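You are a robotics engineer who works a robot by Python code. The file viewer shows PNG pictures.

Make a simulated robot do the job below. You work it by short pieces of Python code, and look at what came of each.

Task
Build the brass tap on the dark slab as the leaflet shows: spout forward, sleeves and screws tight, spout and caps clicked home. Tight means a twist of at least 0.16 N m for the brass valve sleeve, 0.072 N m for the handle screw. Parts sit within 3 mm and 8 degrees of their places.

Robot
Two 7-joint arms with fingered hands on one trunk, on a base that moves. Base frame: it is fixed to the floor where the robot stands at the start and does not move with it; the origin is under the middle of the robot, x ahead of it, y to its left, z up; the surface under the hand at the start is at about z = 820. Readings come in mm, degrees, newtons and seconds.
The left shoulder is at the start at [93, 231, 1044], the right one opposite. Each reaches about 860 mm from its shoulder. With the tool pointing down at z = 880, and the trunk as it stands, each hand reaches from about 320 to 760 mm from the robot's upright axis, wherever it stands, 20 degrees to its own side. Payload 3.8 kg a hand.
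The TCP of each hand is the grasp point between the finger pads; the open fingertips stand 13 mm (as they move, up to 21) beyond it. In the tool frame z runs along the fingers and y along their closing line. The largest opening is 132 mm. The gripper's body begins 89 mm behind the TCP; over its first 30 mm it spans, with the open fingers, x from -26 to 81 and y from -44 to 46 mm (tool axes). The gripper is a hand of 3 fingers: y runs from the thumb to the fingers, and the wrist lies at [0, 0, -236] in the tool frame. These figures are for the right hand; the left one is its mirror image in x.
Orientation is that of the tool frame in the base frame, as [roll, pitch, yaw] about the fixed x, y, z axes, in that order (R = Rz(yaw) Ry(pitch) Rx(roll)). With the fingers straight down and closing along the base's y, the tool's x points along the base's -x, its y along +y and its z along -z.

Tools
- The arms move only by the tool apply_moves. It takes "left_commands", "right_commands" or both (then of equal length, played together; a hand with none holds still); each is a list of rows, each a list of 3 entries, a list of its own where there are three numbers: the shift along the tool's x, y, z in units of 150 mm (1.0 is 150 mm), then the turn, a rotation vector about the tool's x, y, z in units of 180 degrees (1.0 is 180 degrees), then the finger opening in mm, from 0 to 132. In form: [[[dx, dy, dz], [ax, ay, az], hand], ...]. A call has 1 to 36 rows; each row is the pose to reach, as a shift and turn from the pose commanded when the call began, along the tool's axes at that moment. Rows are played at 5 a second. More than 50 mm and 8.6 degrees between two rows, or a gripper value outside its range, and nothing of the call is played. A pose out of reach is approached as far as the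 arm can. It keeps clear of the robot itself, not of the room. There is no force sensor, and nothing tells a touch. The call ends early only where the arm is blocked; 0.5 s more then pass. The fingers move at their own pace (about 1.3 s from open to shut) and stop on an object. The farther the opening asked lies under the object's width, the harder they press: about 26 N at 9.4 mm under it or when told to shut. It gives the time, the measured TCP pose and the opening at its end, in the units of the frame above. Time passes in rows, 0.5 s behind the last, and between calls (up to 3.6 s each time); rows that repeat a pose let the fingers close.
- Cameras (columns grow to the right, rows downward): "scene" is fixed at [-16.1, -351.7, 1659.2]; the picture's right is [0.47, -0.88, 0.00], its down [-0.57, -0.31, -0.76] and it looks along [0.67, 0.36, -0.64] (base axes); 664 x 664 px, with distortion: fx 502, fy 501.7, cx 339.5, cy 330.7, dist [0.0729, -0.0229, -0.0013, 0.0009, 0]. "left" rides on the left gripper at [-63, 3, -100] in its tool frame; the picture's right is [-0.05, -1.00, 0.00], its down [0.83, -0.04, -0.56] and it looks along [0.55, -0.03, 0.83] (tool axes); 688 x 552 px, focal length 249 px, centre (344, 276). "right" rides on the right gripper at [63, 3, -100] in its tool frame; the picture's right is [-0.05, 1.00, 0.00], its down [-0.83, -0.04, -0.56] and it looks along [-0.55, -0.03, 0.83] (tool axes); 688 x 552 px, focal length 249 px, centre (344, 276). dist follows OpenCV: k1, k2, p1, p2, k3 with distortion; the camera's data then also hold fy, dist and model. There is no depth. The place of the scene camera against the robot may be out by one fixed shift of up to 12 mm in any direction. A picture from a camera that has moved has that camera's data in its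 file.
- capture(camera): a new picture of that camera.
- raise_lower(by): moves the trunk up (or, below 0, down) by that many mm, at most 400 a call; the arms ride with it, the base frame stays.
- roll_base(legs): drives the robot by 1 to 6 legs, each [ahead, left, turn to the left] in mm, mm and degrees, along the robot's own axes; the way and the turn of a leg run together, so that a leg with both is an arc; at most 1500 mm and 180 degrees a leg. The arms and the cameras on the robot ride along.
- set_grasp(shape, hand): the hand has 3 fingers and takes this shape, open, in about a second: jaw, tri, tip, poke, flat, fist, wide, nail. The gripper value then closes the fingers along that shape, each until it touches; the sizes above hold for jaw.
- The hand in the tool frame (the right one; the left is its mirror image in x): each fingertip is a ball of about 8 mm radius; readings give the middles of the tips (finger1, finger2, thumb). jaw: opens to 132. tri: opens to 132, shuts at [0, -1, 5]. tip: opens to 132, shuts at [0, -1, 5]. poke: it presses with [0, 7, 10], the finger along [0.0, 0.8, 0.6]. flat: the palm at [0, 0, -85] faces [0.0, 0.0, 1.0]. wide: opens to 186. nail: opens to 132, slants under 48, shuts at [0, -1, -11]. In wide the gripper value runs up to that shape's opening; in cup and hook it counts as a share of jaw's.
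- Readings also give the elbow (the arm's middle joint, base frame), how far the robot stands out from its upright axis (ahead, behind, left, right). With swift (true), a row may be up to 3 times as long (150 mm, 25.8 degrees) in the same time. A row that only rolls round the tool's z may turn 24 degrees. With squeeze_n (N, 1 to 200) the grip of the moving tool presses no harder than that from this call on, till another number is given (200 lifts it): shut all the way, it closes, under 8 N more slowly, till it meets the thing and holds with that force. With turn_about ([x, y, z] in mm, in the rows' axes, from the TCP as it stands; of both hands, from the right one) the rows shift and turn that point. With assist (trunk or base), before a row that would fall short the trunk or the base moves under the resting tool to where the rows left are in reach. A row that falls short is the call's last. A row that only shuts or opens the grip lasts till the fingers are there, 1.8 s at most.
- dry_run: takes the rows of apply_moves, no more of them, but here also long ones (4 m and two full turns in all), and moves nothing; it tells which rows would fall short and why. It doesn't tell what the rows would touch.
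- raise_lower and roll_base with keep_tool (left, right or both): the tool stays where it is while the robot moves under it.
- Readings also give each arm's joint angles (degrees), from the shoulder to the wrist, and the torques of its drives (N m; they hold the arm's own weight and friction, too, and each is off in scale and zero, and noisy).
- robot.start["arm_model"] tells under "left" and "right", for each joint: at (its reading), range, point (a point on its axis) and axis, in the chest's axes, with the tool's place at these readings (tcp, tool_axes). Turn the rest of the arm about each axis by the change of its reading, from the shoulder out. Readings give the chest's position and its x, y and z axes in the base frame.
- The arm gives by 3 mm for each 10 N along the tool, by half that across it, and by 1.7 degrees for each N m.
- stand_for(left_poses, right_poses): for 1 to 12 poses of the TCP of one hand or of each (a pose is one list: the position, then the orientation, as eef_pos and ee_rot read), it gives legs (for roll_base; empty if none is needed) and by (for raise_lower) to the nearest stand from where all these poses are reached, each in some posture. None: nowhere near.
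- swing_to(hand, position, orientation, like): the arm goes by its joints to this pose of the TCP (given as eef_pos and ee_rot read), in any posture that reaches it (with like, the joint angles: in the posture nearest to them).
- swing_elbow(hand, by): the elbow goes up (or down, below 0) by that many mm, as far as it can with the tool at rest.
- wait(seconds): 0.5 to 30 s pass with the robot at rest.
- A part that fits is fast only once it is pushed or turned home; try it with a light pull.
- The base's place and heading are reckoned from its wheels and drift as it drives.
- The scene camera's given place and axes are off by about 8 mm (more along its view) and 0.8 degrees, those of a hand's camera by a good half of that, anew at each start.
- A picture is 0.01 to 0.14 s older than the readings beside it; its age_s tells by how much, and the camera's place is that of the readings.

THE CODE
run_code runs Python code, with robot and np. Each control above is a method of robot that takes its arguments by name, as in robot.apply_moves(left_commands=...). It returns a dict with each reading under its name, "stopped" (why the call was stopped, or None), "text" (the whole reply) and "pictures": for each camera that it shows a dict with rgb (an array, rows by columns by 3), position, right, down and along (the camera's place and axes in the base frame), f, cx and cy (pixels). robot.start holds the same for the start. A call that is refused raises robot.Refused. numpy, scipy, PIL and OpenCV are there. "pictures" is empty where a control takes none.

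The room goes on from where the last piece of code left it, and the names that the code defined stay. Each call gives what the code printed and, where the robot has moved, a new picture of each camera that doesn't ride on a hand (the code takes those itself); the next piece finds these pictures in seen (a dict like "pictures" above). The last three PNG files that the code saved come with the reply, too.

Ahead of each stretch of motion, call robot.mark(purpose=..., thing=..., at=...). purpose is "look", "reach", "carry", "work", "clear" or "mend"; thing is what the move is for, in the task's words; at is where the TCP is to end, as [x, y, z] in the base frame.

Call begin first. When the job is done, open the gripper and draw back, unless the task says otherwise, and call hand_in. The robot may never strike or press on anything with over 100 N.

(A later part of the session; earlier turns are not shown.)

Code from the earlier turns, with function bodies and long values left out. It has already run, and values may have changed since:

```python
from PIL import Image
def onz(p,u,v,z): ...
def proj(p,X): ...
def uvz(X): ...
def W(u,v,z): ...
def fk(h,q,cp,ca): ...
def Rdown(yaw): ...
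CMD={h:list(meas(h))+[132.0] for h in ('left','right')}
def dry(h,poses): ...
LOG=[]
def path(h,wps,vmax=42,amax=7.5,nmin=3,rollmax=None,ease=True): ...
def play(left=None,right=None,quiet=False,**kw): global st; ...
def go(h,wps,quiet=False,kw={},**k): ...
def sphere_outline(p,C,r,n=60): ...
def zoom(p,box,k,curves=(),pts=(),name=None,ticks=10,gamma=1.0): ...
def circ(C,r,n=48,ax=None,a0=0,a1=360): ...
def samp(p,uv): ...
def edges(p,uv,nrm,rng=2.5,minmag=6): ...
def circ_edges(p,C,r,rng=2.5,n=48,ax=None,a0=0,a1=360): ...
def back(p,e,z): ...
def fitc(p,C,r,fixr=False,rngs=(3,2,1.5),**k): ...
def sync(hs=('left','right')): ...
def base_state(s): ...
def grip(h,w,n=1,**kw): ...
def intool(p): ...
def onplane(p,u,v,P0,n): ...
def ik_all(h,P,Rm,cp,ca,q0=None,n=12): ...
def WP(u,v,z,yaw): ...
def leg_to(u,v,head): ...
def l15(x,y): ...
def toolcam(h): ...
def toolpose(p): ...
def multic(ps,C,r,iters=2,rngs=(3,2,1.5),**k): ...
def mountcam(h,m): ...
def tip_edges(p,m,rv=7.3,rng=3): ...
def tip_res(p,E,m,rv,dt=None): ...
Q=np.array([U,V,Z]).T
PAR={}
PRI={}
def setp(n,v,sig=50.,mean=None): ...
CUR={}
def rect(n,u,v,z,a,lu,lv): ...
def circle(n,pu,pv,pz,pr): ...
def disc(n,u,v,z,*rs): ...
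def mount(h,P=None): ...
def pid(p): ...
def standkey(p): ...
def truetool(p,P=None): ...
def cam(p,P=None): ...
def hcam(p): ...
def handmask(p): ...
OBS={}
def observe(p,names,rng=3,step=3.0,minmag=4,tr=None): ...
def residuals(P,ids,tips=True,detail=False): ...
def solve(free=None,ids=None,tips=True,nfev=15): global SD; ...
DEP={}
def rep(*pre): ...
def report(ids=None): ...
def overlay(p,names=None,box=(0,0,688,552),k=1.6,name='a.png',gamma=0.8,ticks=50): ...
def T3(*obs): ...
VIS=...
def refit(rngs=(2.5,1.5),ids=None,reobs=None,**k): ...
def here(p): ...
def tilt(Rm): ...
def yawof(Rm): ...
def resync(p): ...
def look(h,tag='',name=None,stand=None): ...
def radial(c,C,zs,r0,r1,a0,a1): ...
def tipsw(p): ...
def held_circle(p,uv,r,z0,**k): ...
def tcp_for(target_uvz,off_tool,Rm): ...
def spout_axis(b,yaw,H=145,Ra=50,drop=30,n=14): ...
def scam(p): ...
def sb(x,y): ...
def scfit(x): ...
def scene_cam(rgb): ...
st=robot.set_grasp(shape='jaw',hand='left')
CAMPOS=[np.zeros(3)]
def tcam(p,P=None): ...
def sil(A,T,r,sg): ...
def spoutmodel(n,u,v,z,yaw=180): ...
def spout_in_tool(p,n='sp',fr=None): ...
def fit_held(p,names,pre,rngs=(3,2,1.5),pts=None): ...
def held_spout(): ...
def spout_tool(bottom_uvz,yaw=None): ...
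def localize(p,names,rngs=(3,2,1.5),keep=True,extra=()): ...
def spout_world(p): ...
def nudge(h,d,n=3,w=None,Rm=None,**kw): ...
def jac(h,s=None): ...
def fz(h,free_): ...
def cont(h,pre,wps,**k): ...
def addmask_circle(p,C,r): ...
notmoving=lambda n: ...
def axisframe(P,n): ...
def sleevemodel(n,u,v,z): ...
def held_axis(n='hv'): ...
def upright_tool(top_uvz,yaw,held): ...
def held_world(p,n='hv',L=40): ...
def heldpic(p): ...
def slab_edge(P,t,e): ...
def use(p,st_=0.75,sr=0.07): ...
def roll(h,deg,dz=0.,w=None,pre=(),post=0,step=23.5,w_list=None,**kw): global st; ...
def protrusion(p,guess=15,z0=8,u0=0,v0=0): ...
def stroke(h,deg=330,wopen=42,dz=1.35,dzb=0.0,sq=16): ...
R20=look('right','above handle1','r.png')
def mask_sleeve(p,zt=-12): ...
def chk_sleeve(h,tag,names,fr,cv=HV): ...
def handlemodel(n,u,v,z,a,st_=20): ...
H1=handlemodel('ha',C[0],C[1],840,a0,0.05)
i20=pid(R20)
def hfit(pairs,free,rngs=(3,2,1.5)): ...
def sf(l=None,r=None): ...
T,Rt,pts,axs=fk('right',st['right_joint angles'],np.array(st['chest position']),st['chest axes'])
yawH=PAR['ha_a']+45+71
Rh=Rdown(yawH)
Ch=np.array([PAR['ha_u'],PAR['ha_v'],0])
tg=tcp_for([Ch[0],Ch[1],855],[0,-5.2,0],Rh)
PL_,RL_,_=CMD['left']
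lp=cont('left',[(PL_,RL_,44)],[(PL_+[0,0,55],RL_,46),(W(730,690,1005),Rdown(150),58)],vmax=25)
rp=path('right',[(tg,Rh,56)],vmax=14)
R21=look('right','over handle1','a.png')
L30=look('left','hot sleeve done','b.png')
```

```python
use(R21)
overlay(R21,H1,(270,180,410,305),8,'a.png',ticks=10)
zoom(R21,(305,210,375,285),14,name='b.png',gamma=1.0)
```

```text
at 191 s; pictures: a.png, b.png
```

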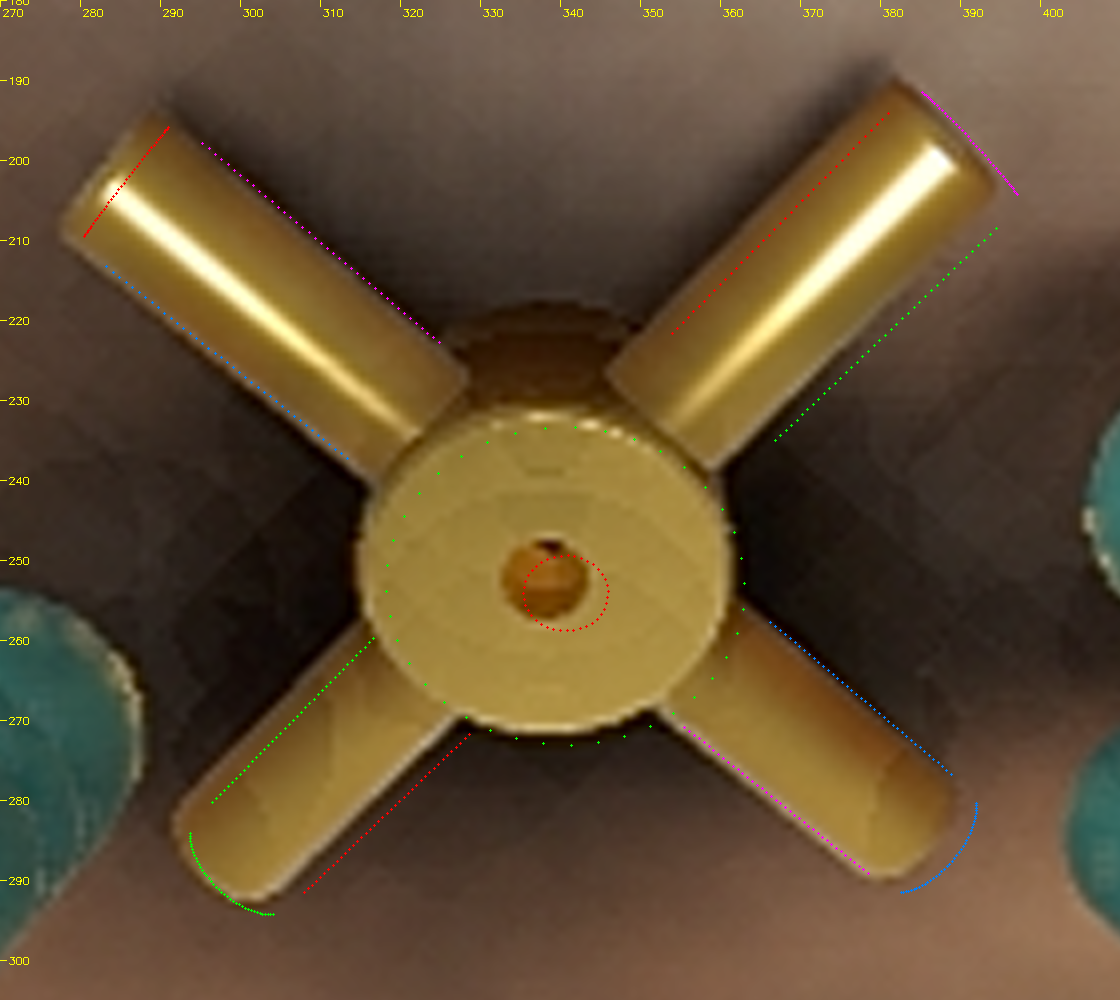

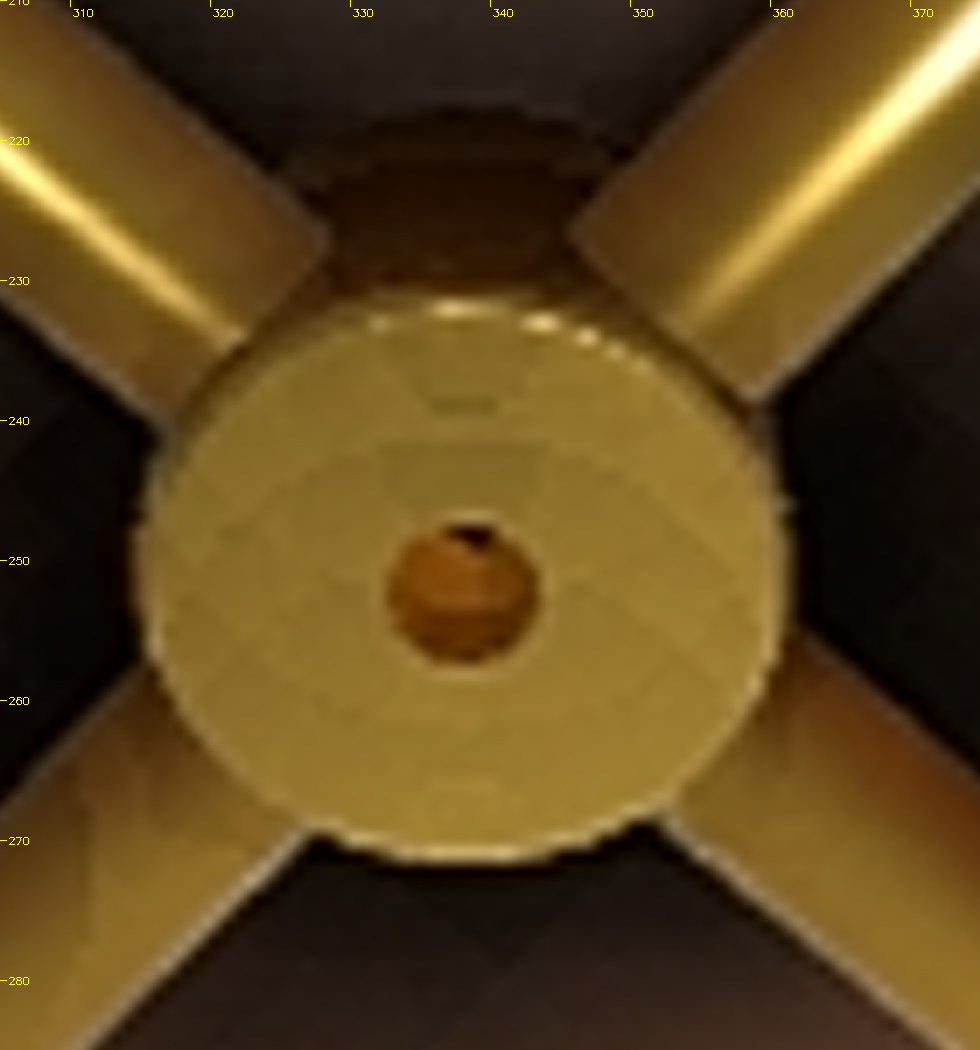

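```python
setp('hg_rb',11.8,0.5)
def addbottom(n):
    def cb(P,t):
        b,Rm=axisframe(P,n);d=Rm.T@(CAMPOS[0]-b);a=np.arctan2(d[1],d[0])+(t-0.5)*np.radians(50)
        return b+np.c_[P['hg_rb']*np.cos(a),P['hg_rb']*np.sin(a),0*a-P['hg_H']]@Rm.T
    CUR[n+'.b']=cb
addbottom('ha')
i21=pid(R21)
PAR[f'n{i21}_0']=0.;
x=onz(tcam(R21),338.1,252.3,840);d=W(*(np.array([PAR['ha_u'],PAR['ha_v'],840])-x));print(d)
for k in range(3): PAR[f'n{i21}_{k}']=float(d[k])
H1n=[n for n in H1 if '.e' not in n]
hfit([(R20,H1n+['ha.b']),(R21,H1n+['ha.b'])],lambda n:n.startswith(('ha_u','ha_v','ha_z','ha_a','hg_',f'n{i21}_',f'n{i20}_')),rngs=(2.5,2,1.5))
rep('ha','hg',f'n{i21}_',f'n{i20}_')
overlay(R21,H1+['ha.b'],(270,180,410,305),8,'a.png',ticks=10)
print(here(R21),PAR['edge_z'] if 'edge_z' in PAR else None)
```

```text
[1.51 0.74 0.  ]
(145.7, 461, 0)
121:ha.e0 -0.05/0.09(16); 121:ha.e1 -0.70/0.96(16); 121:ha.e2 0.22/0.35(16); 121:ha.e3 0.07/0.07(16); 121:ha.h -0.06/0.13(16); 121:ha.t -0.09/0.22(35); 121:ha.s0a 0.01/0.04(16); 121:ha.s0b 0.05/0.05(16); 121:ha.s1a -0.00/0.09(16); 121:ha.s1b -0.18/0.18(16); 121:ha.s2a 0.17/0.17(16); 121:ha.s2b -0.45/0.45(16); 121:ha.s3a -0.16/0.16(16); 121:ha.s3b 0.21/0.21(16); 121:ha.b 0.00/0.15(13); 138:ha.h 0.03/0.06(16); 138:ha.t 0.03/0.27(45); 138:ha.s0a -0.09/0.09(16); 138:ha.s0b -0.02/0.04(16); 138:ha.s1a 0.06/0.07(16); 138:ha.s1b 0.09/0.16(16); 138:ha.s2a -0.06/0.06(16); 138:ha.s2b -0.03/0.06(16); 138:ha.s3a -0.02/0.05(16); 138:ha.s3b 0.22/0.22(16); 138:ha.b -0.01/0.07(16)
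ha {'_u': '564.62±1.02', '_v': '126.18±0.58', '_z': '841.79±2.48', '_a': '42.07±0.07', '_tu': '0.00±0.00', '_tv': '0.00±0.00'}
hg {'_r': '11.33±0.21', '_rh': '2.71±0.07', '_rs': '4.70±0.09', '_d': '6.81±0.18', '_L': '35.26±0.58', '_H': '16.54±0.87', '_rb': '12.09±0.24'}
n138_ {'0': '1.15±0.59', '1': '0.39±0.54', '2': '-0.35±0.70', '3': '-0.01±0.07', '4': '-0.03±0.07', '5': '0.03±0.06'}
n121_ {'0': '-0.90±0.59', '1': '-0.24±0.54', '2': '0.37±0.71', '3': '-0.01±0.07', '4': '0.01±0.07', '5': '-0.03±0.06'}
(array([568.1 , 130.07, 854.66]), array([[-0.93,  0.37, -0.01],
       [ 0.37,  0.93,  0.  ],
       [ 0.01,  0.  , -1.  ]])) 818.3753813039237
at 191 s; pictures: a.png
```

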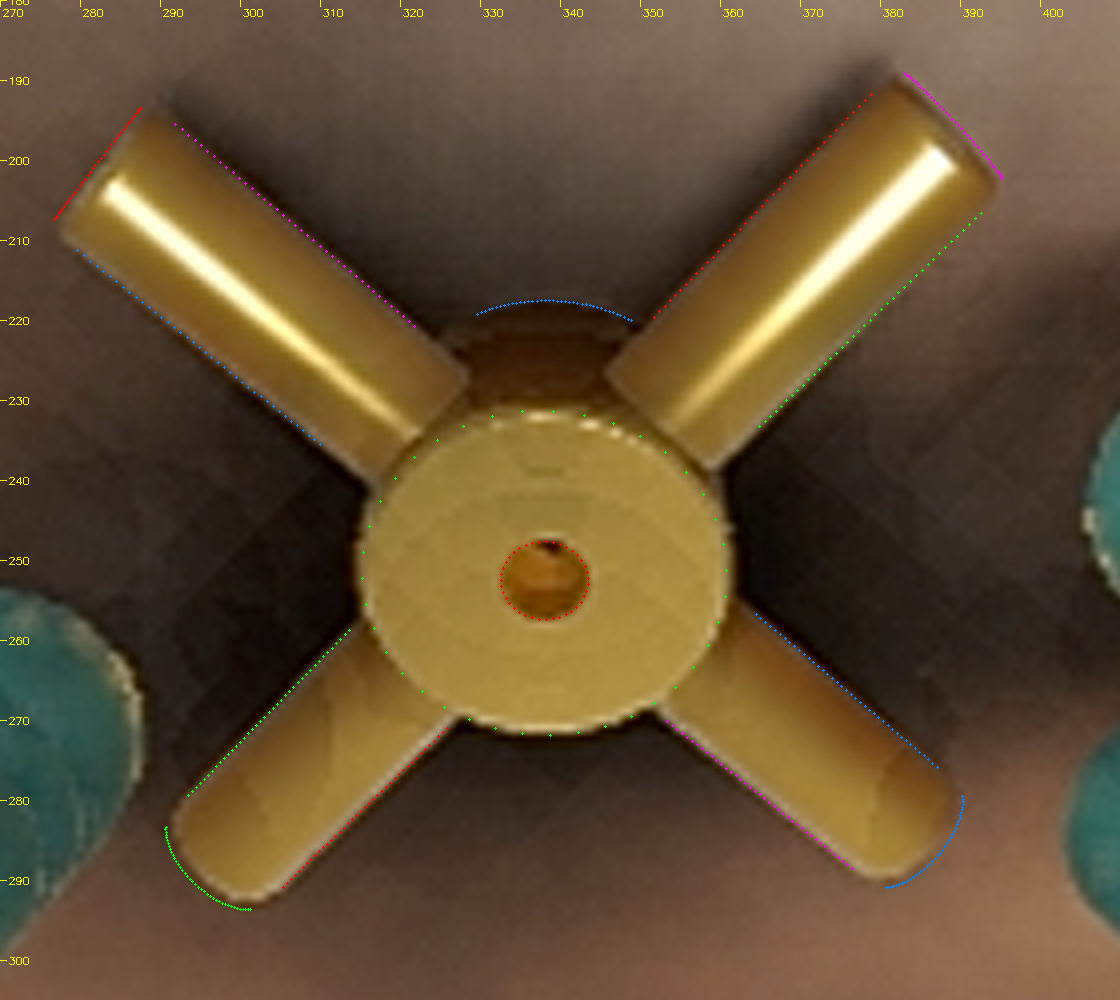

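```python
for k in [k for k in OBS if k[1].startswith('ha.e')]: del OBS[k]
for it in range(3):
    PAR['ha_z']=820.8+PAR['hg_H']
    hfit([(R20,H1n+['ha.b']),(R21,H1n+['ha.b'])],lambda n:n.startswith(('ha_u','ha_v','ha_a','hg_',f'n{i21}_',f'n{i20}_')),rngs=(2.5,1.5)) if it else solve(free=lambda n:n.startswith(('ha_u','ha_v','ha_a','hg_',f'n{i21}_',f'n{i20}_')),ids=[i20,i21],tips=False)
rep('ha','hg',f'n{i21}_',f'n{i20}_')
T,Rm=truetool(R21);b,_=axisframe(PAR,'ha');print('handle in tool',Rm.T@(Q@b-T))
print(R21['tips'])
# side view from far for the height
for i in (16,19,23):
    p=LOG[i];overlay(p,H1+['ha.b'],(385,420,465,485),10,f'{"abc"[(16,19,23).index(i)]}.png',ticks=10)
```

```text
(95.7, 395, 1)
121:ha.h -0.08/0.13(16); 121:ha.t -0.10/0.26(35); 121:ha.s0a -0.01/0.04(16); 121:ha.s0b -0.03/0.04(16); 121:ha.s1a 0.06/0.07(16); 121:ha.s1b -0.16/0.16(16); 121:ha.s2a 0.25/0.25(16); 121:ha.s2b -0.42/0.42(16); 121:ha.s3a -0.15/0.15(16); 121:ha.s3b 0.17/0.17(16); 121:ha.b 0.06/0.15(14); 138:ha.h 0.02/0.05(16); 138:ha.t 0.01/0.25(42); 138:ha.s0a -0.07/0.07(16); 138:ha.s0b 0.00/0.03(16); 138:ha.s1a 0.04/0.08(16); 138:ha.s1b 0.12/0.14(16); 138:ha.s2a -0.06/0.06(16); 138:ha.s2b -0.03/0.06(16); 138:ha.s3a -0.02/0.05(16); 138:ha.s3b 0.23/0.23(16); 138:ha.b -0.01/0.06(16)
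(98.7, 398, 1)
121:ha.h -0.08/0.12(16); 121:ha.t -0.11/0.26(35); 121:ha.s0a -0.01/0.04(16); 121:ha.s0b -0.03/0.04(16); 121:ha.s1a 0.06/0.08(16); 121:ha.s1b -0.15/0.15(16); 121:ha.s2a 0.25/0.25(16); 121:ha.s2b -0.42/0.42(16); 121:ha.s3a -0.14/0.14(16); 121:ha.s3b 0.17/0.17(16); 121:ha.b 0.06/0.15(14); 138:ha.h 0.03/0.05(16); 138:ha.t 0.06/0.26(45); 138:ha.s0a -0.07/0.07(16); 138:ha.s0b 0.00/0.04(16); 138:ha.s1a 0.05/0.08(16); 138:ha.s1b 0.12/0.16(16); 138:ha.s2a -0.06/0.06(16); 138:ha.s2b -0.04/0.06(16); 138:ha.s3a -0.03/0.04(16); 138:ha.s3b 0.24/0.24(16); 138:ha.b -0.01/0.06(16)
ha {'_u': '565.91±0.57', '_v': '125.79±0.54', '_z': '837.95±0.00', '_a': '42.07±0.07', '_tu': '0.00±0.00', '_tv': '0.00±0.00'}
hg {'_r': '11.64±0.07', '_rh': '2.79±0.05', '_rs': '4.83±0.03', '_d': '6.99±0.14', '_L': '35.00±3.00', '_H': '17.24±0.72', '_rb': '12.35±0.20'}
n138_ {'0': '0.75±0.54', '1': '0.36±0.54', '2': '-0.98±0.54', '3': '-0.01±0.07', '4': '-0.03±0.07', '5': '0.03±0.06'}
n121_ {'0': '-0.57±0.54', '1': '-0.24±0.54', '2': '0.68±0.67', '3': '-0.00±0.07', '4': '0.00±0.07', '5': '-0.03±0.06'}
handle in tool [ 1.52 -4.23 16.08]
[[ 12.6  36.    4.5]
 [-12.1  36.    4.9]
 [ -0.1 -36.9   3.8]]
at 191 s; pictures: a.png, b.png, c.png
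```

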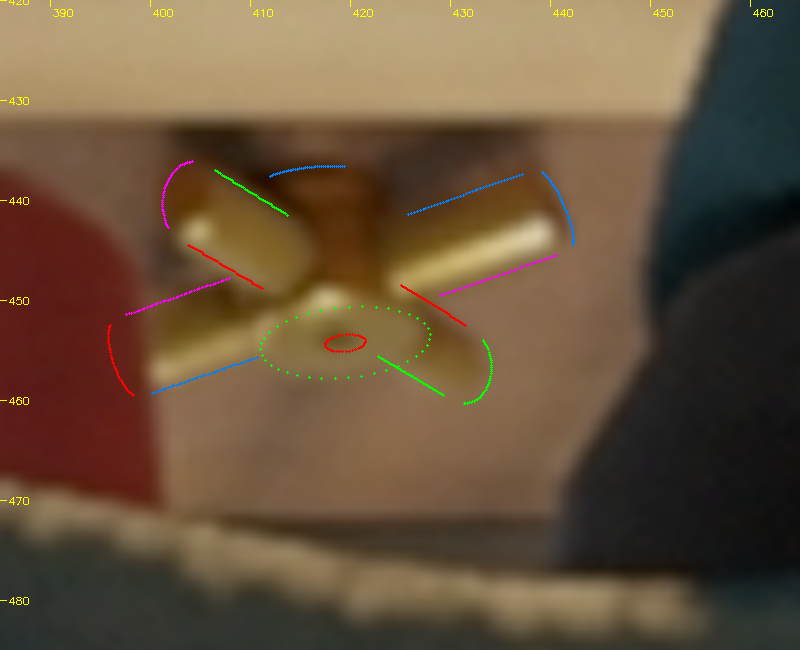

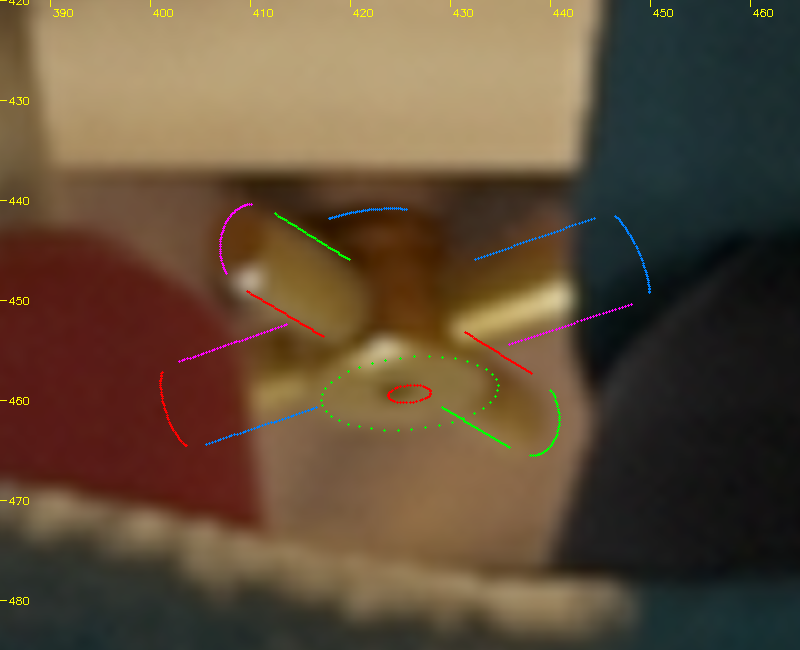

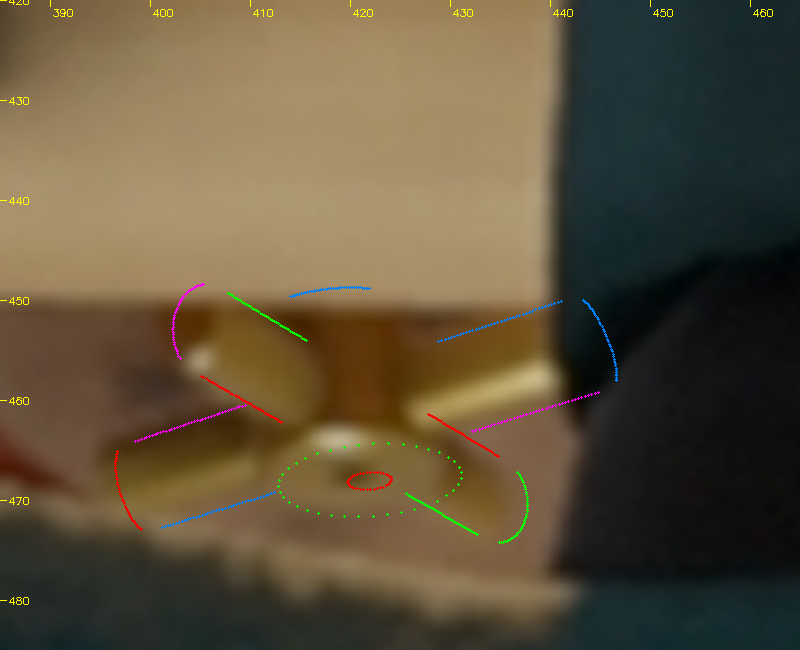

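```python
PAR['hg_L']=36.0
tg=tcp_for([PAR['ha_u']-0.4,PAR['ha_v']+0.6,834.8],[0,-5.0,0],Rh)
robot.mark(purpose='reach',thing='cross handle',at=[float(x) for x in tg])
rp=path('right',[(tg,Rh,50)],vmax=9)
play(right=rp+[(tg,Rh,0)],squeeze_n=15)
print(st['right_fingertips'])
R22=look('right','handle1 gripped','a.png')
```

```text
right t 193.6 pos [576.9 -61.3 834. ] rot [179.8, -0.4, 158.3] w 29.6 err [-0.81 -1.33 -0.8 ] rerr [0.33, 0.3, 0.16] q [77.4, 74.6, -61.1, 122.7, 83.1, -84.8, -22.3] elbow [355.0, -259.4, 1102.0]
[[12.5, 22.3, 4.4], [-11.9, 20.0, 5.4], [0.5, -22.6, 2.8]]
handle1 gripped # 140 tool uvz [565.46 128.97 836.49] err uvz [-0.31 -2.41  1.69] tilt [ 0.36 -0.22] yaw 158.42 w 29.6
at 194 s; pictures: scene, a.png
```

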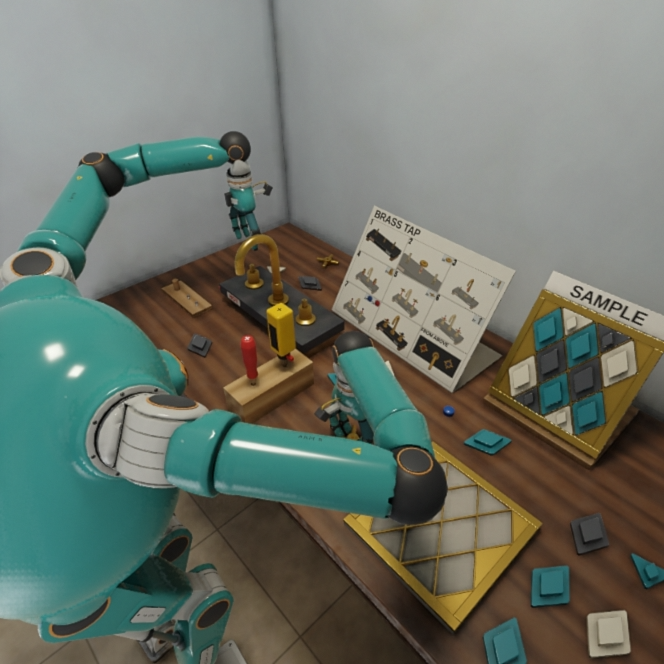

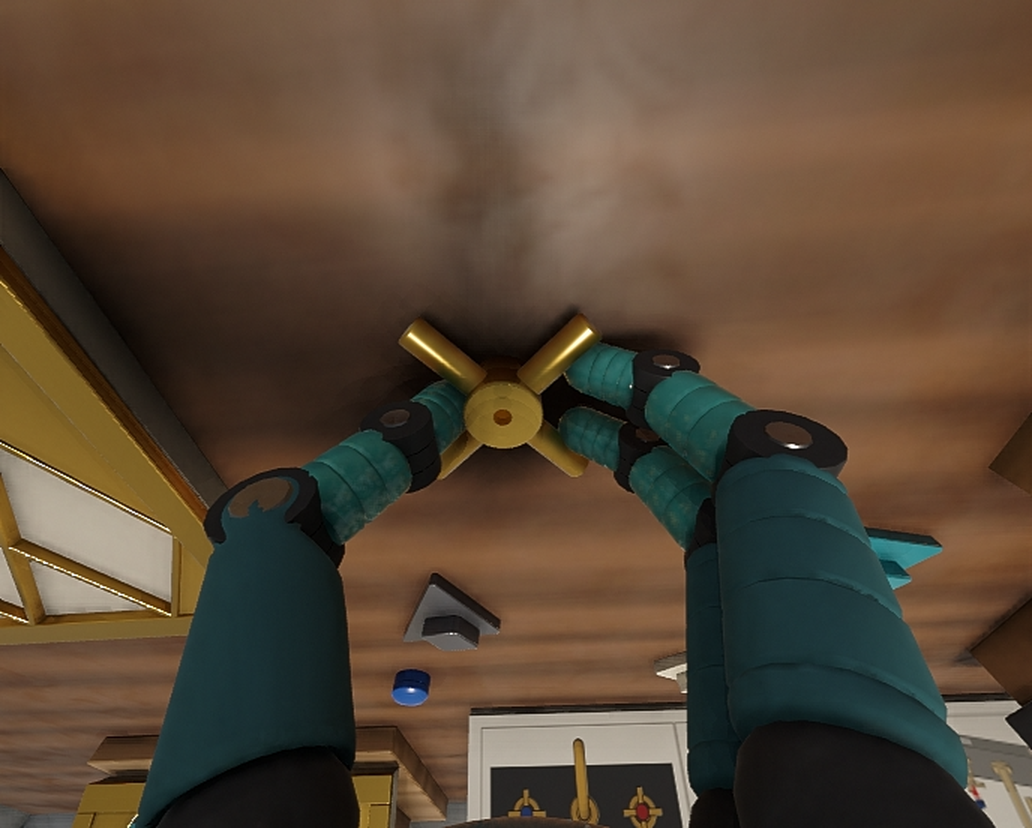

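```python
robot.mark(purpose='carry',thing='cross handle to the cold stem',at=[float(x) for x in W(714.4,448.2,945)])
go('right',[(CMD['right'][0]+W(4,2,32),Rh,0)],vmax=11)
print(st['right_fingertips'])
R23=look('right','handle1 lifted','a.png')
# held model
HH=handlemodel('hh',0,-5,3.5,45,10);addbottom('hh')
q=heldpic(R23)
x=onz(tcam(q),335,277,3.5);PAR['hh_u'],PAR['hh_v']=x[:2];print(x)
overlay(q,HH+['hh.b'],(255,195,415,335),7,'b.png',ticks=10)
```

```text
right t 194.6 pos [581.7 -59.2 866.5] rot [179.8, -0.4, 158.3] w 29.5 err [-0.45  0.18 -0.3 ] rerr [0.33, 0.3, 0.16] q [80.6, 75.1, -58.9, 122.8, 87.3, -88.1, -22.0] elbow [354.0, -255.7, 1114.0]
[[12.5, 22.3, 4.4], [-11.9, 20.0, 5.4], [0.5, -22.6, 2.8]]
handle1 lifted # 141 tool uvz [569.01 133.77 866.45] err uvz [-0.75  0.39 -0.35] tilt [ 0.4  -0.16] yaw 158.27 w 29.5
[ 0.42 -5.33  3.5 ]
at 195 s; pictures: scene, a.png, b.png
```

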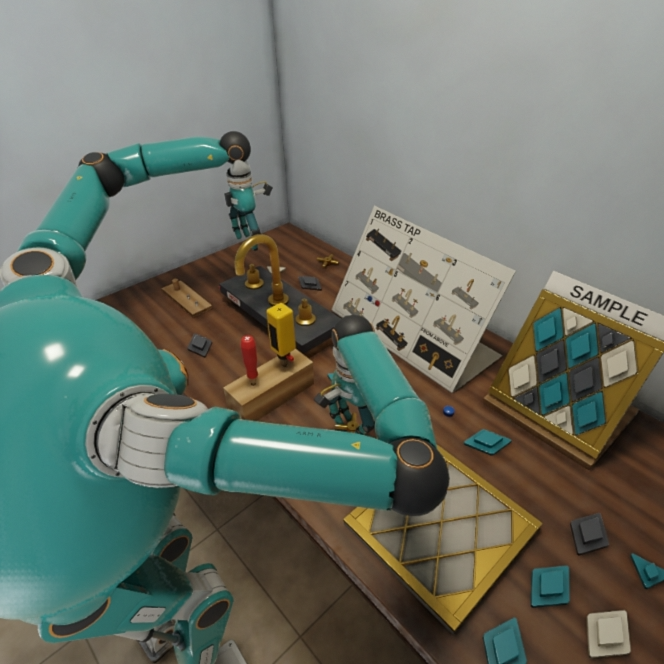

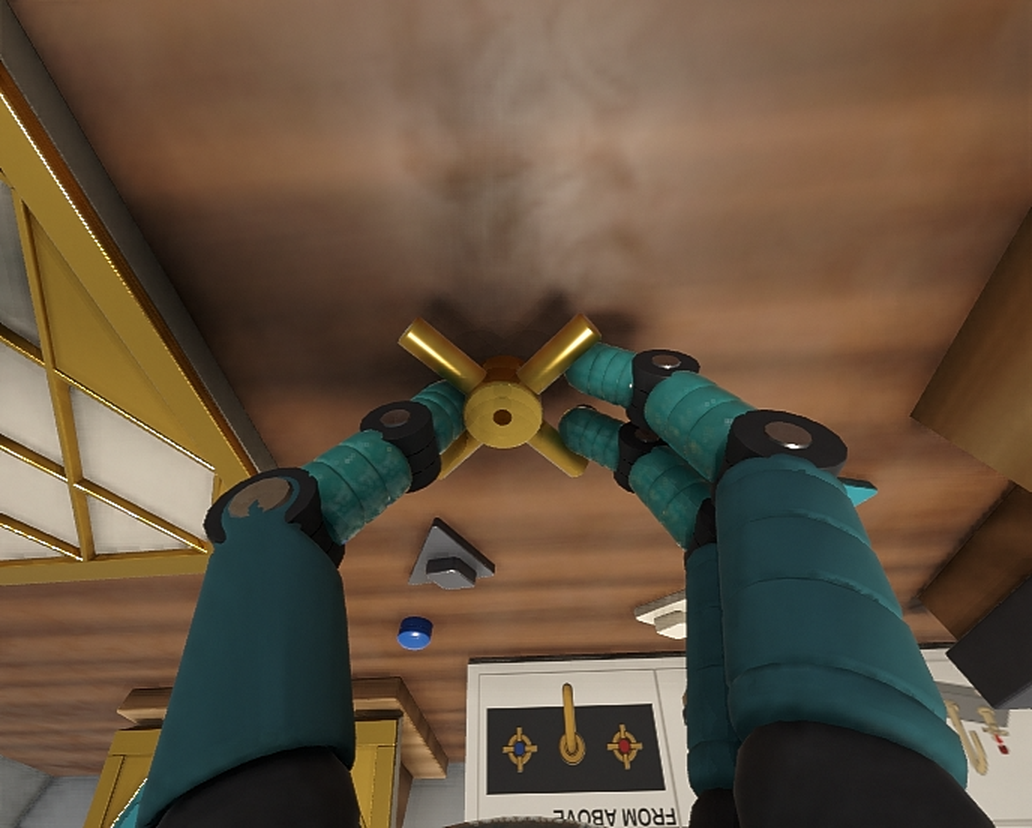

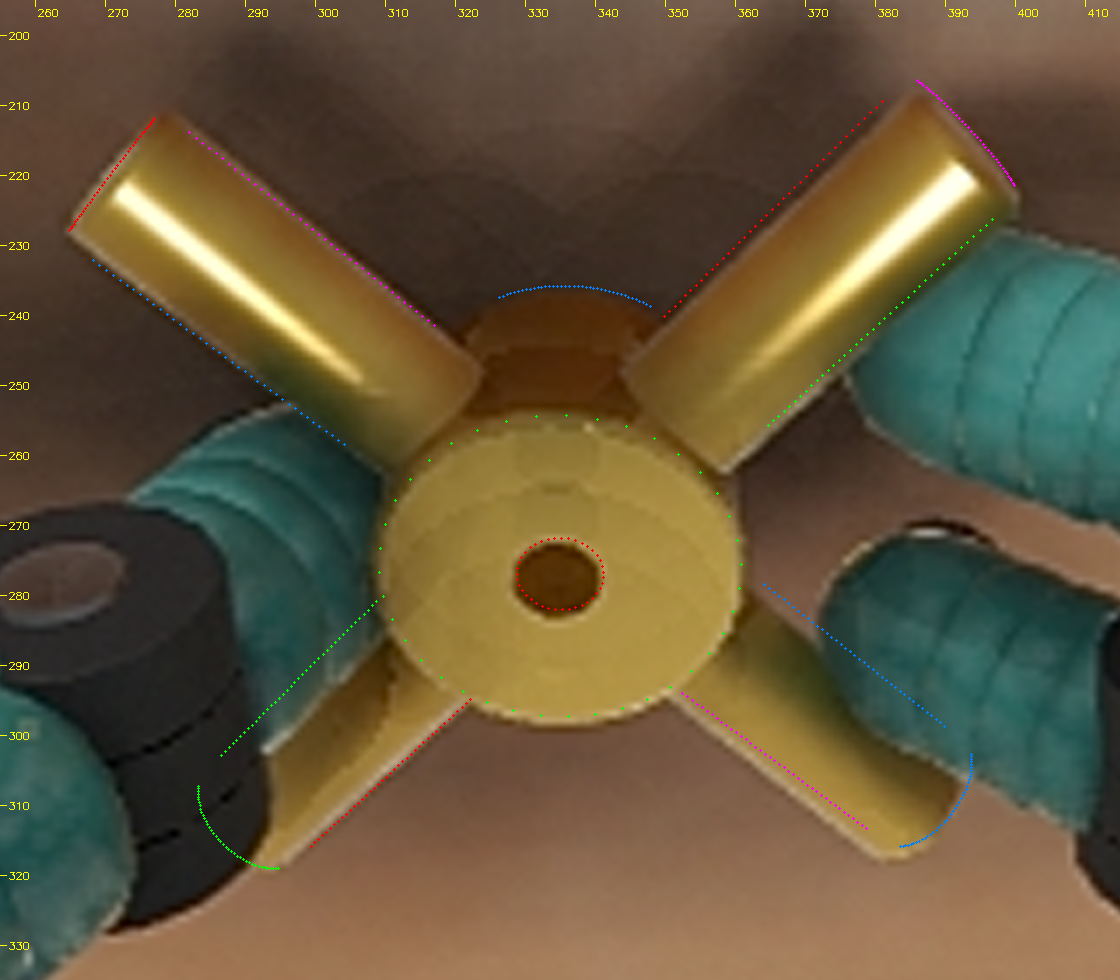

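```python
def handle_names(q,n):
    c=tcam(q);ctr=proj(c,CUR[n+'.h'](PAR,np.linspace(0,1,8,endpoint=False))).mean(0);out=[n+'.h',n+'.t',n+'.b']
    for k in range(4):
        m={s:proj(c,CUR[f'{n}.s{k}{s}'](PAR,np.array([0.5])))[0] for s in 'ab'}
        if (m['a'][1]+m['b'][1])/2<ctr[1]-8: out+=[f'{n}.s{k}a',f'{n}.s{k}b']
        else: out.append(f'{n}.s{k}'+max('ab',key=lambda s:m[s][1]))
    return out
def fit_hh(p,n='hh',name='b.png',rngs=(3,2,1.5),free=None):
    q=heldpic(p);i=pid(q);q['mask']=np.zeros((552,688),np.uint8);names=handle_names(q,n)
    for rng in rngs:
        observe(q,names,rng);o=solve(free=free or (lambda k:k.startswith(n+'_')),ids=[i],tips=False)
    d=residuals(PAR,[i],detail=True);print(o,' '.join(f'{k.split(".")[1]}:{np.median(x):.2f}({len(x)})' for (j,k),x in d.items()));rep(n+'_')
    for k in [k for k in OBS if k[0]==i]: del OBS[k]
    if name: 
        x0=255 if p['hand']=='right' else 270
        overlay(q,names,(x0,185,x0+165,335),7,name,ticks=10)
    return q
q=fit_hh(R23)
q=fit_hh(R22,name=None)
q=fit_hh(R23)
print(held_axis('hh'))
```

```text
(27.0, 176, 0) h:0.01(16) t:-0.18(48) b:0.02(16) s0b:0.05(16) s1a:0.02(16) s1b:-0.03(16) s2a:-0.09(16) s2b:0.09(16) s3a:0.02(16)
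hh_ {'u': '-0.05±0.15', 'v': '-5.40±0.06', 'z': '4.92±0.23', 'a': '43.57±0.20', 'tu': '-1.12±0.16', 'tv': '0.50±0.55'}
(35.4, 170, 0) h:0.07(16) t:-0.16(49) b:0.18(11) s0b:0.08(16) s1a:0.14(16) s1b:-0.22(15) s2a:0.01(15) s2b:-0.05(16) s3a:-0.03(16)
hh_ {'u': '-0.14±0.16', 'v': '-5.34±0.06', 'z': '5.11±0.25', 'a': '43.62±0.20', 'tu': '-0.86±0.17', 'tv': '0.44±0.57'}
(27.0, 176, 0) h:0.01(16) t:-0.18(48) b:0.02(16) s0b:0.05(16) s1a:0.02(16) s1b:-0.03(16) s2a:-0.09(16) s2b:0.09(16) s3a:0.02(16)
hh_ {'u': '-0.05±0.15', 'v': '-5.40±0.06', 'z': '4.92±0.23', 'a': '43.57±0.20', 'tu': '-1.12±0.16', 'tv': '0.50±0.55'}
(array([ 0.05, -5.4 , -4.92]), array([ 0.02,  0.01, -1.  ]))
at 195 s; pictures: b.png
```

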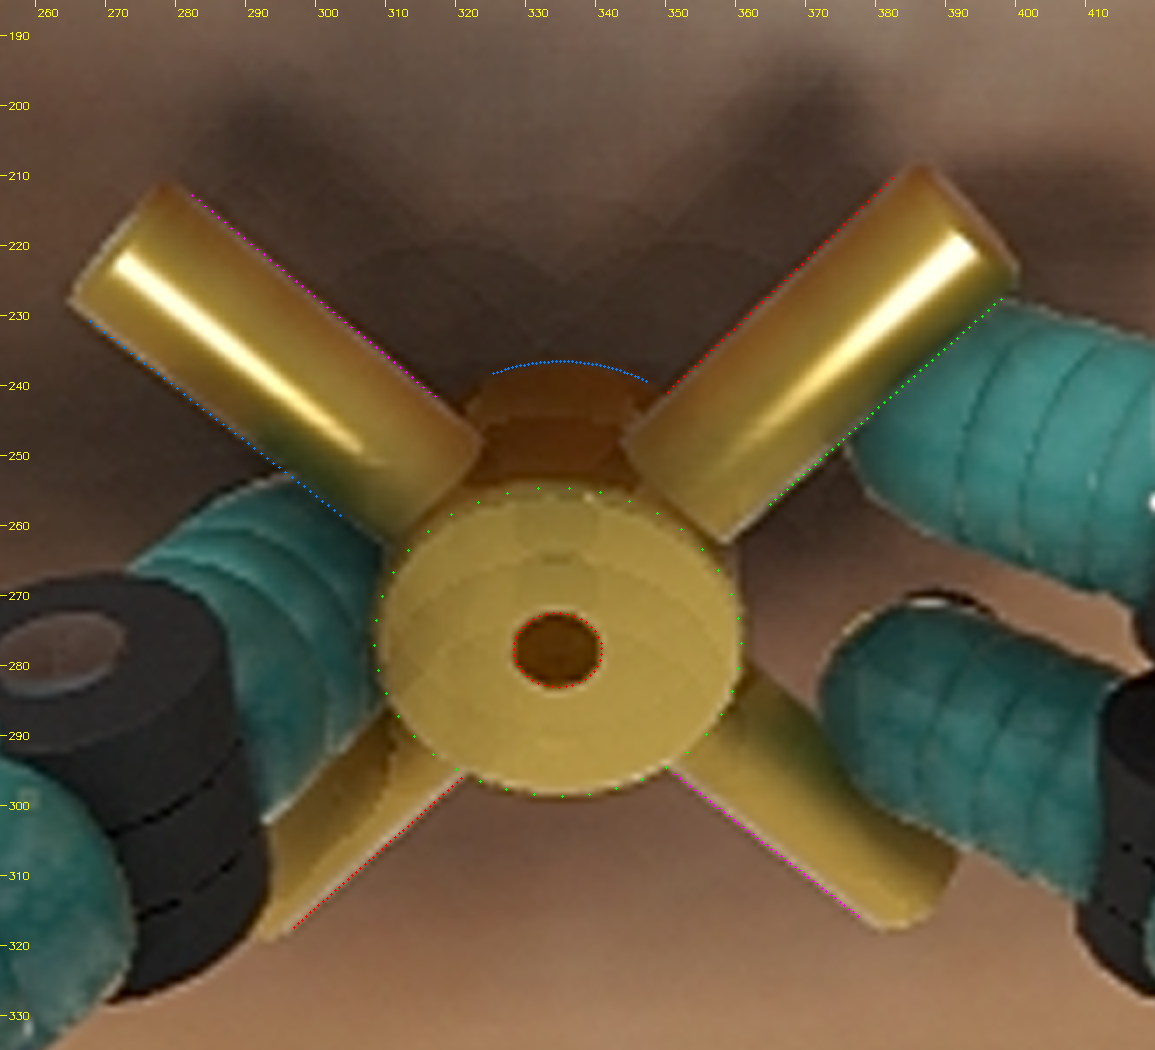

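```python
setp('sq_w',10,1)
def sqmodel(n,a=0.):
    setp(n+'_a',a,10)
    def ed(P,t,k):
        a=np.radians(P[n+'_a']+90*k);d=np.array([np.cos(a),np.sin(a),0]);e=np.array([-d[1],d[0],0])
        return np.array([P[n+'_u'],P[n+'_v'],P[n+'_z']])+d*P['sq_w']/2+np.outer((t-0.5)*P['sq_w']*0.75,e)
    for k in range(4): CUR[f'{n}.q{k}']=lambda P,t,k=k: ed(P,t,k)
    DEP[n]=tuple(set(DEP.get(n,())+('sq',)))
    return [f'{n}.q{k}' for k in range(4)]
QC=sqmodel('cold');QH=sqmodel('hot')
rep('cold','hot')
ims=[]
for p,nm,qq in ((L30,'hot',QH),(LOG[119],'cold',QC),(LOG[110],'cold',QC),(LOG[136],'hot',QH)):
    uv=proj(tcam(p),[PAR[nm+'_u'],PAR[nm+'_v'],PAR[nm+'_z']])[0];print(uv)
    ims.append(overlay(p,qq+[nm+'.0'],(uv[0]-25,uv[1]-25,uv[0]+25,uv[1]+25),11,None,ticks=10)[:539,:539])
Image.fromarray(np.vstack([np.hstack(ims[:2]),np.hstack(ims[2:])])).save('a.png')
```

```text
cold {'_u': '714.21±0.00', '_v': '447.99±0.00', '_z': '941.61±0.00', '_r0': '2.04±0.00', '_a': '0.00±0.00'}
hot {'_u': '714.50±0.00', '_v': '668.50±0.00', '_z': '939.43±0.00', '_r0': '2.10±0.00', '_a': '0.00±0.00'}
[376.51 233.88]
[313.19 247.17]
[351.13 323.23]
[344.53 313.02]
at 195 s; pictures: a.png
```

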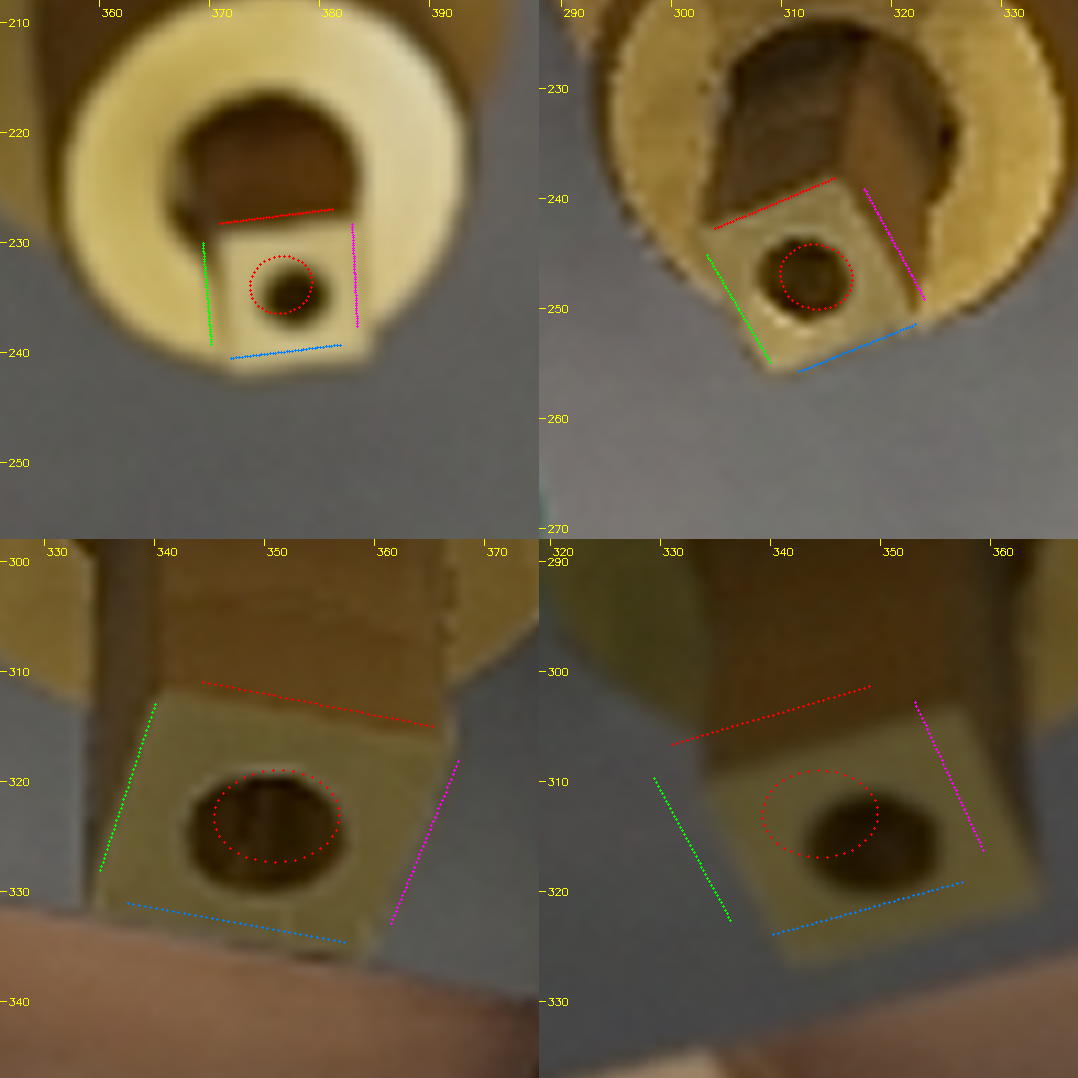

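```python
rep('sg')
setp('sq_p',19.6,0.5);setp('sq_rh',2.5,0.5)
def valvemodel(n):
    def cc(P,t,r,dz,arc=None):
        b=np.array([P[n+'_u'],P[n+'_v'],P[n+'_z']])
        if arc: d=CAMPOS[0]-b;a=np.arctan2(d[1],d[0])+(t-0.5)*np.radians(arc)
        else: a=2*np.pi*t
        return b+np.c_[r*np.cos(a),r*np.sin(a),0*a+dz]
    CUR[n+'.h']=lambda P,t: cc(P,t,P['sq_rh'],0)
    CUR[n+'.st']=lambda P,t: cc(P,t,P['sg_rt'],-P['sq_p'],230)
    CUR[n+'.sh']=lambda P,t: cc(P,t,P['sg_rh'],-P['sq_p'],130)
    CUR[n+'.sf']=lambda P,t: cc(P,t,P['sg_rf'],-P['sq_p']-P['sg_d'],220)
    DEP[n]=('sq','sg')
    return [n+'.h',n+'.st',n+'.sh',n+'.sf']+[f'{n}.q{k}' for k in range(4)]
VC=valvemodel('cold');VH=valvemodel('hot')
PAR['hot_z']=941.6;PAR['hot_u']=714.6;PAR['hot_v']=667.9
def snap(p,n,uv):
    use(p);i=pid(p);z=PAR[n+'_z'];x=onz(tcam(p),*uv,z);d=W(*(np.array([PAR[n+'_u'],PAR[n+'_v'],z])-x))
    for k in range(3): PAR[f'n{i}_{k}']+=float(d[k])
    print('snap',d)
snap(L30,'hot',(377.8,234.8));snap(LOG[119],'cold',(312.4,247.4));snap(LOG[110],'cold',(350.2,324.6));snap(LOG[136],'hot',(348.7,315.5))
ims=[]
for p,nm,qq in ((L30,'hot',VH),(LOG[119],'cold',VC),(LOG[110],'cold',VC),(LOG[136],'hot',VH)):
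    uv=proj(tcam(p),[PAR[nm+'_u'],PAR[nm+'_v'],PAR[nm+'_z']-25])[0]
    ims.append(overlay(p,qq,(uv[0]-68,uv[1]-68,uv[0]+68,uv[1]+68),4,None,ticks=20)[:539,:539])
Image.fromarray(np.vstack([np.hstack(ims[:2]),np.hstack(ims[2:])])).save('a.png')
```

```text
sg {'_rh': '7.65±0.00', '_rt': '14.00±0.00', '_rf': '25.00±0.00', '_d': '36.70±0.00'}
snap [-0.    0.12  0.  ]
snap [-0.23 -0.48  0.  ]
snap [ 0.64 -0.38  0.  ]
snap [0.44 1.07 0.  ]
at 195 s; pictures: a.png
```

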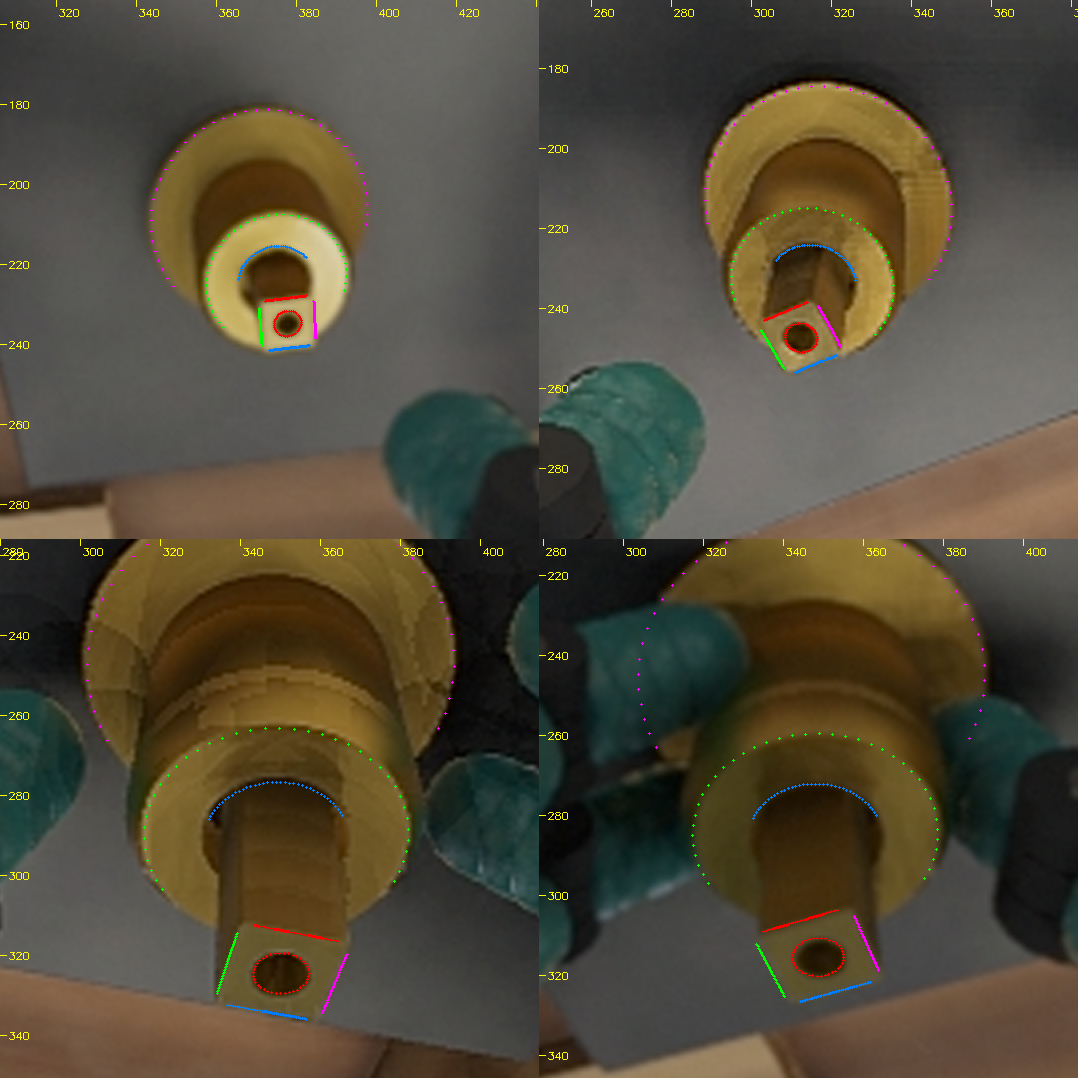

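```python
PRI['cold_u']=(714.3,0.5);PRI['cold_v']=(448.1,0.5);PRI['cold_z']=(941.8,0.5);PRI['hot_u']=(714.7,0.5);PRI['hot_v']=(668.0,0.5);PRI['hot_z']=(941.8,0.5)
prs=[(L30,VH+['slab.B','slab.L','slab.F']),(LOG[119],VC+['slab.B','slab.F','slab.R']),(LOG[110],VC),(LOG[136],[n for n in VH if 'sf' not in n])]
ids_=[pid(p) for p,_ in prs]
hfit(prs,lambda n:n.startswith(('cold_u','cold_v','cold_z','cold_a','hot_u','hot_v','hot_z','hot_a','sq_')+tuple(f'n{i}_' for i in ids_)),rngs=(2,1.5))
rep('cold','hot','sq')
held=held_axis('hh');yawC=161+90+PAR['slab_a']-PAR['hh_a'];print(yawC)
top=np.array([PAR['cold_u'],PAR['cold_v'],PAR['cold_z']])
Pc,Rc=upright_tool(top+[0,0,18+12],yawC,held)
print(uvz(Pc))
rp=path('right',[(W(640,190,935),Rdown(168),0),(W(722,300,978),Rdown(186),0),(Pc+W(2,-25,8),Rc,0),(Pc,Rc,0)],vmax=36)
print(len(rp),dry('right',rp))
```

```text
(366.1, 910, 2)
139:hot.h -0.31/0.31(16); 139:hot.st 0.54/0.54(22); 139:hot.sh -0.55/0.55(16); 139:hot.sf 0.33/0.41(34); 139:hot.q0 0.12/0.12(16); 139:hot.q1 -0.23/0.56(16); 139:hot.q2 0.12/0.12(16); 139:hot.q3 0.06/0.07(12); 139:slab.B -0.03/0.08(52); 139:slab.L 1.07/1.07(40); 139:slab.F 0.10/0.19(33); 119:slab.L -0.20/0.20(32); 119:cold.0 0.66/0.66(13); 119:hot.0 -0.60/0.63(14); 119:cold.h 0.12/0.13(16); 119:cold.st -0.00/0.11(24); 119:cold.sh -0.01/0.09(16); 119:cold.sf 0.20/0.21(39); 119:cold.q0 -0.06/0.08(16); 119:cold.q1 -0.31/0.58(11); 119:cold.q2 -0.09/0.10(16); 119:cold.q3 -0.19/0.27(16); 119:slab.B -0.09/0.09(52); 119:slab.F 0.96/0.98(31); 119:slab.R 0.03/0.10(44); 110:cold.h 0.18/0.18(16); 110:cold.st -0.23/0.25(32); 110:cold.sh 0.09/0.09(16); 110:cold.sf 0.02/0.13(58); 110:cold.q0 0.56/0.56(16); 110:cold.q1 -0.18/0.25(14); 110:cold.q2 0.55/0.55(16); 110:cold.q3 -0.20/0.20(15); 136:hot.h -0.15/0.20(16); 136:hot.st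 -0.06/0.19(18); 136:hot.sh 0.10/0.11(16); 136:hot.q0 -0.02/0.19(16); 136:hot.q1 0.08/0.22(16); 136:hot.q2 -0.12/0.18(16); 136:hot.q3 0.06/0.08(16)
cold {'_u': '714.74±0.14', '_v': '448.55±0.14', '_z': '942.69±0.31', '_r0': '2.04±0.00', '_a': '-1.19±0.67'}
hot {'_u': '714.64±0.13', '_v': '667.63±0.20', '_z': '940.54±0.18', '_r0': '2.10±0.00', '_a': '-0.98±0.62'}
sq {'_w': '9.83±0.04', '_p': '19.79±0.09', '_rh': '2.47±0.03'}
207.24145069905236
[710.77 452.28 967.81]
13 every row is in reach
right fingertips at the last pose, as now bent (base frame): [[796.0, 209.0, 963.0], [819.0, 218.0, 963.0], [828.0, 175.0, 965.0]]
at 195 s; pictures: scene
```

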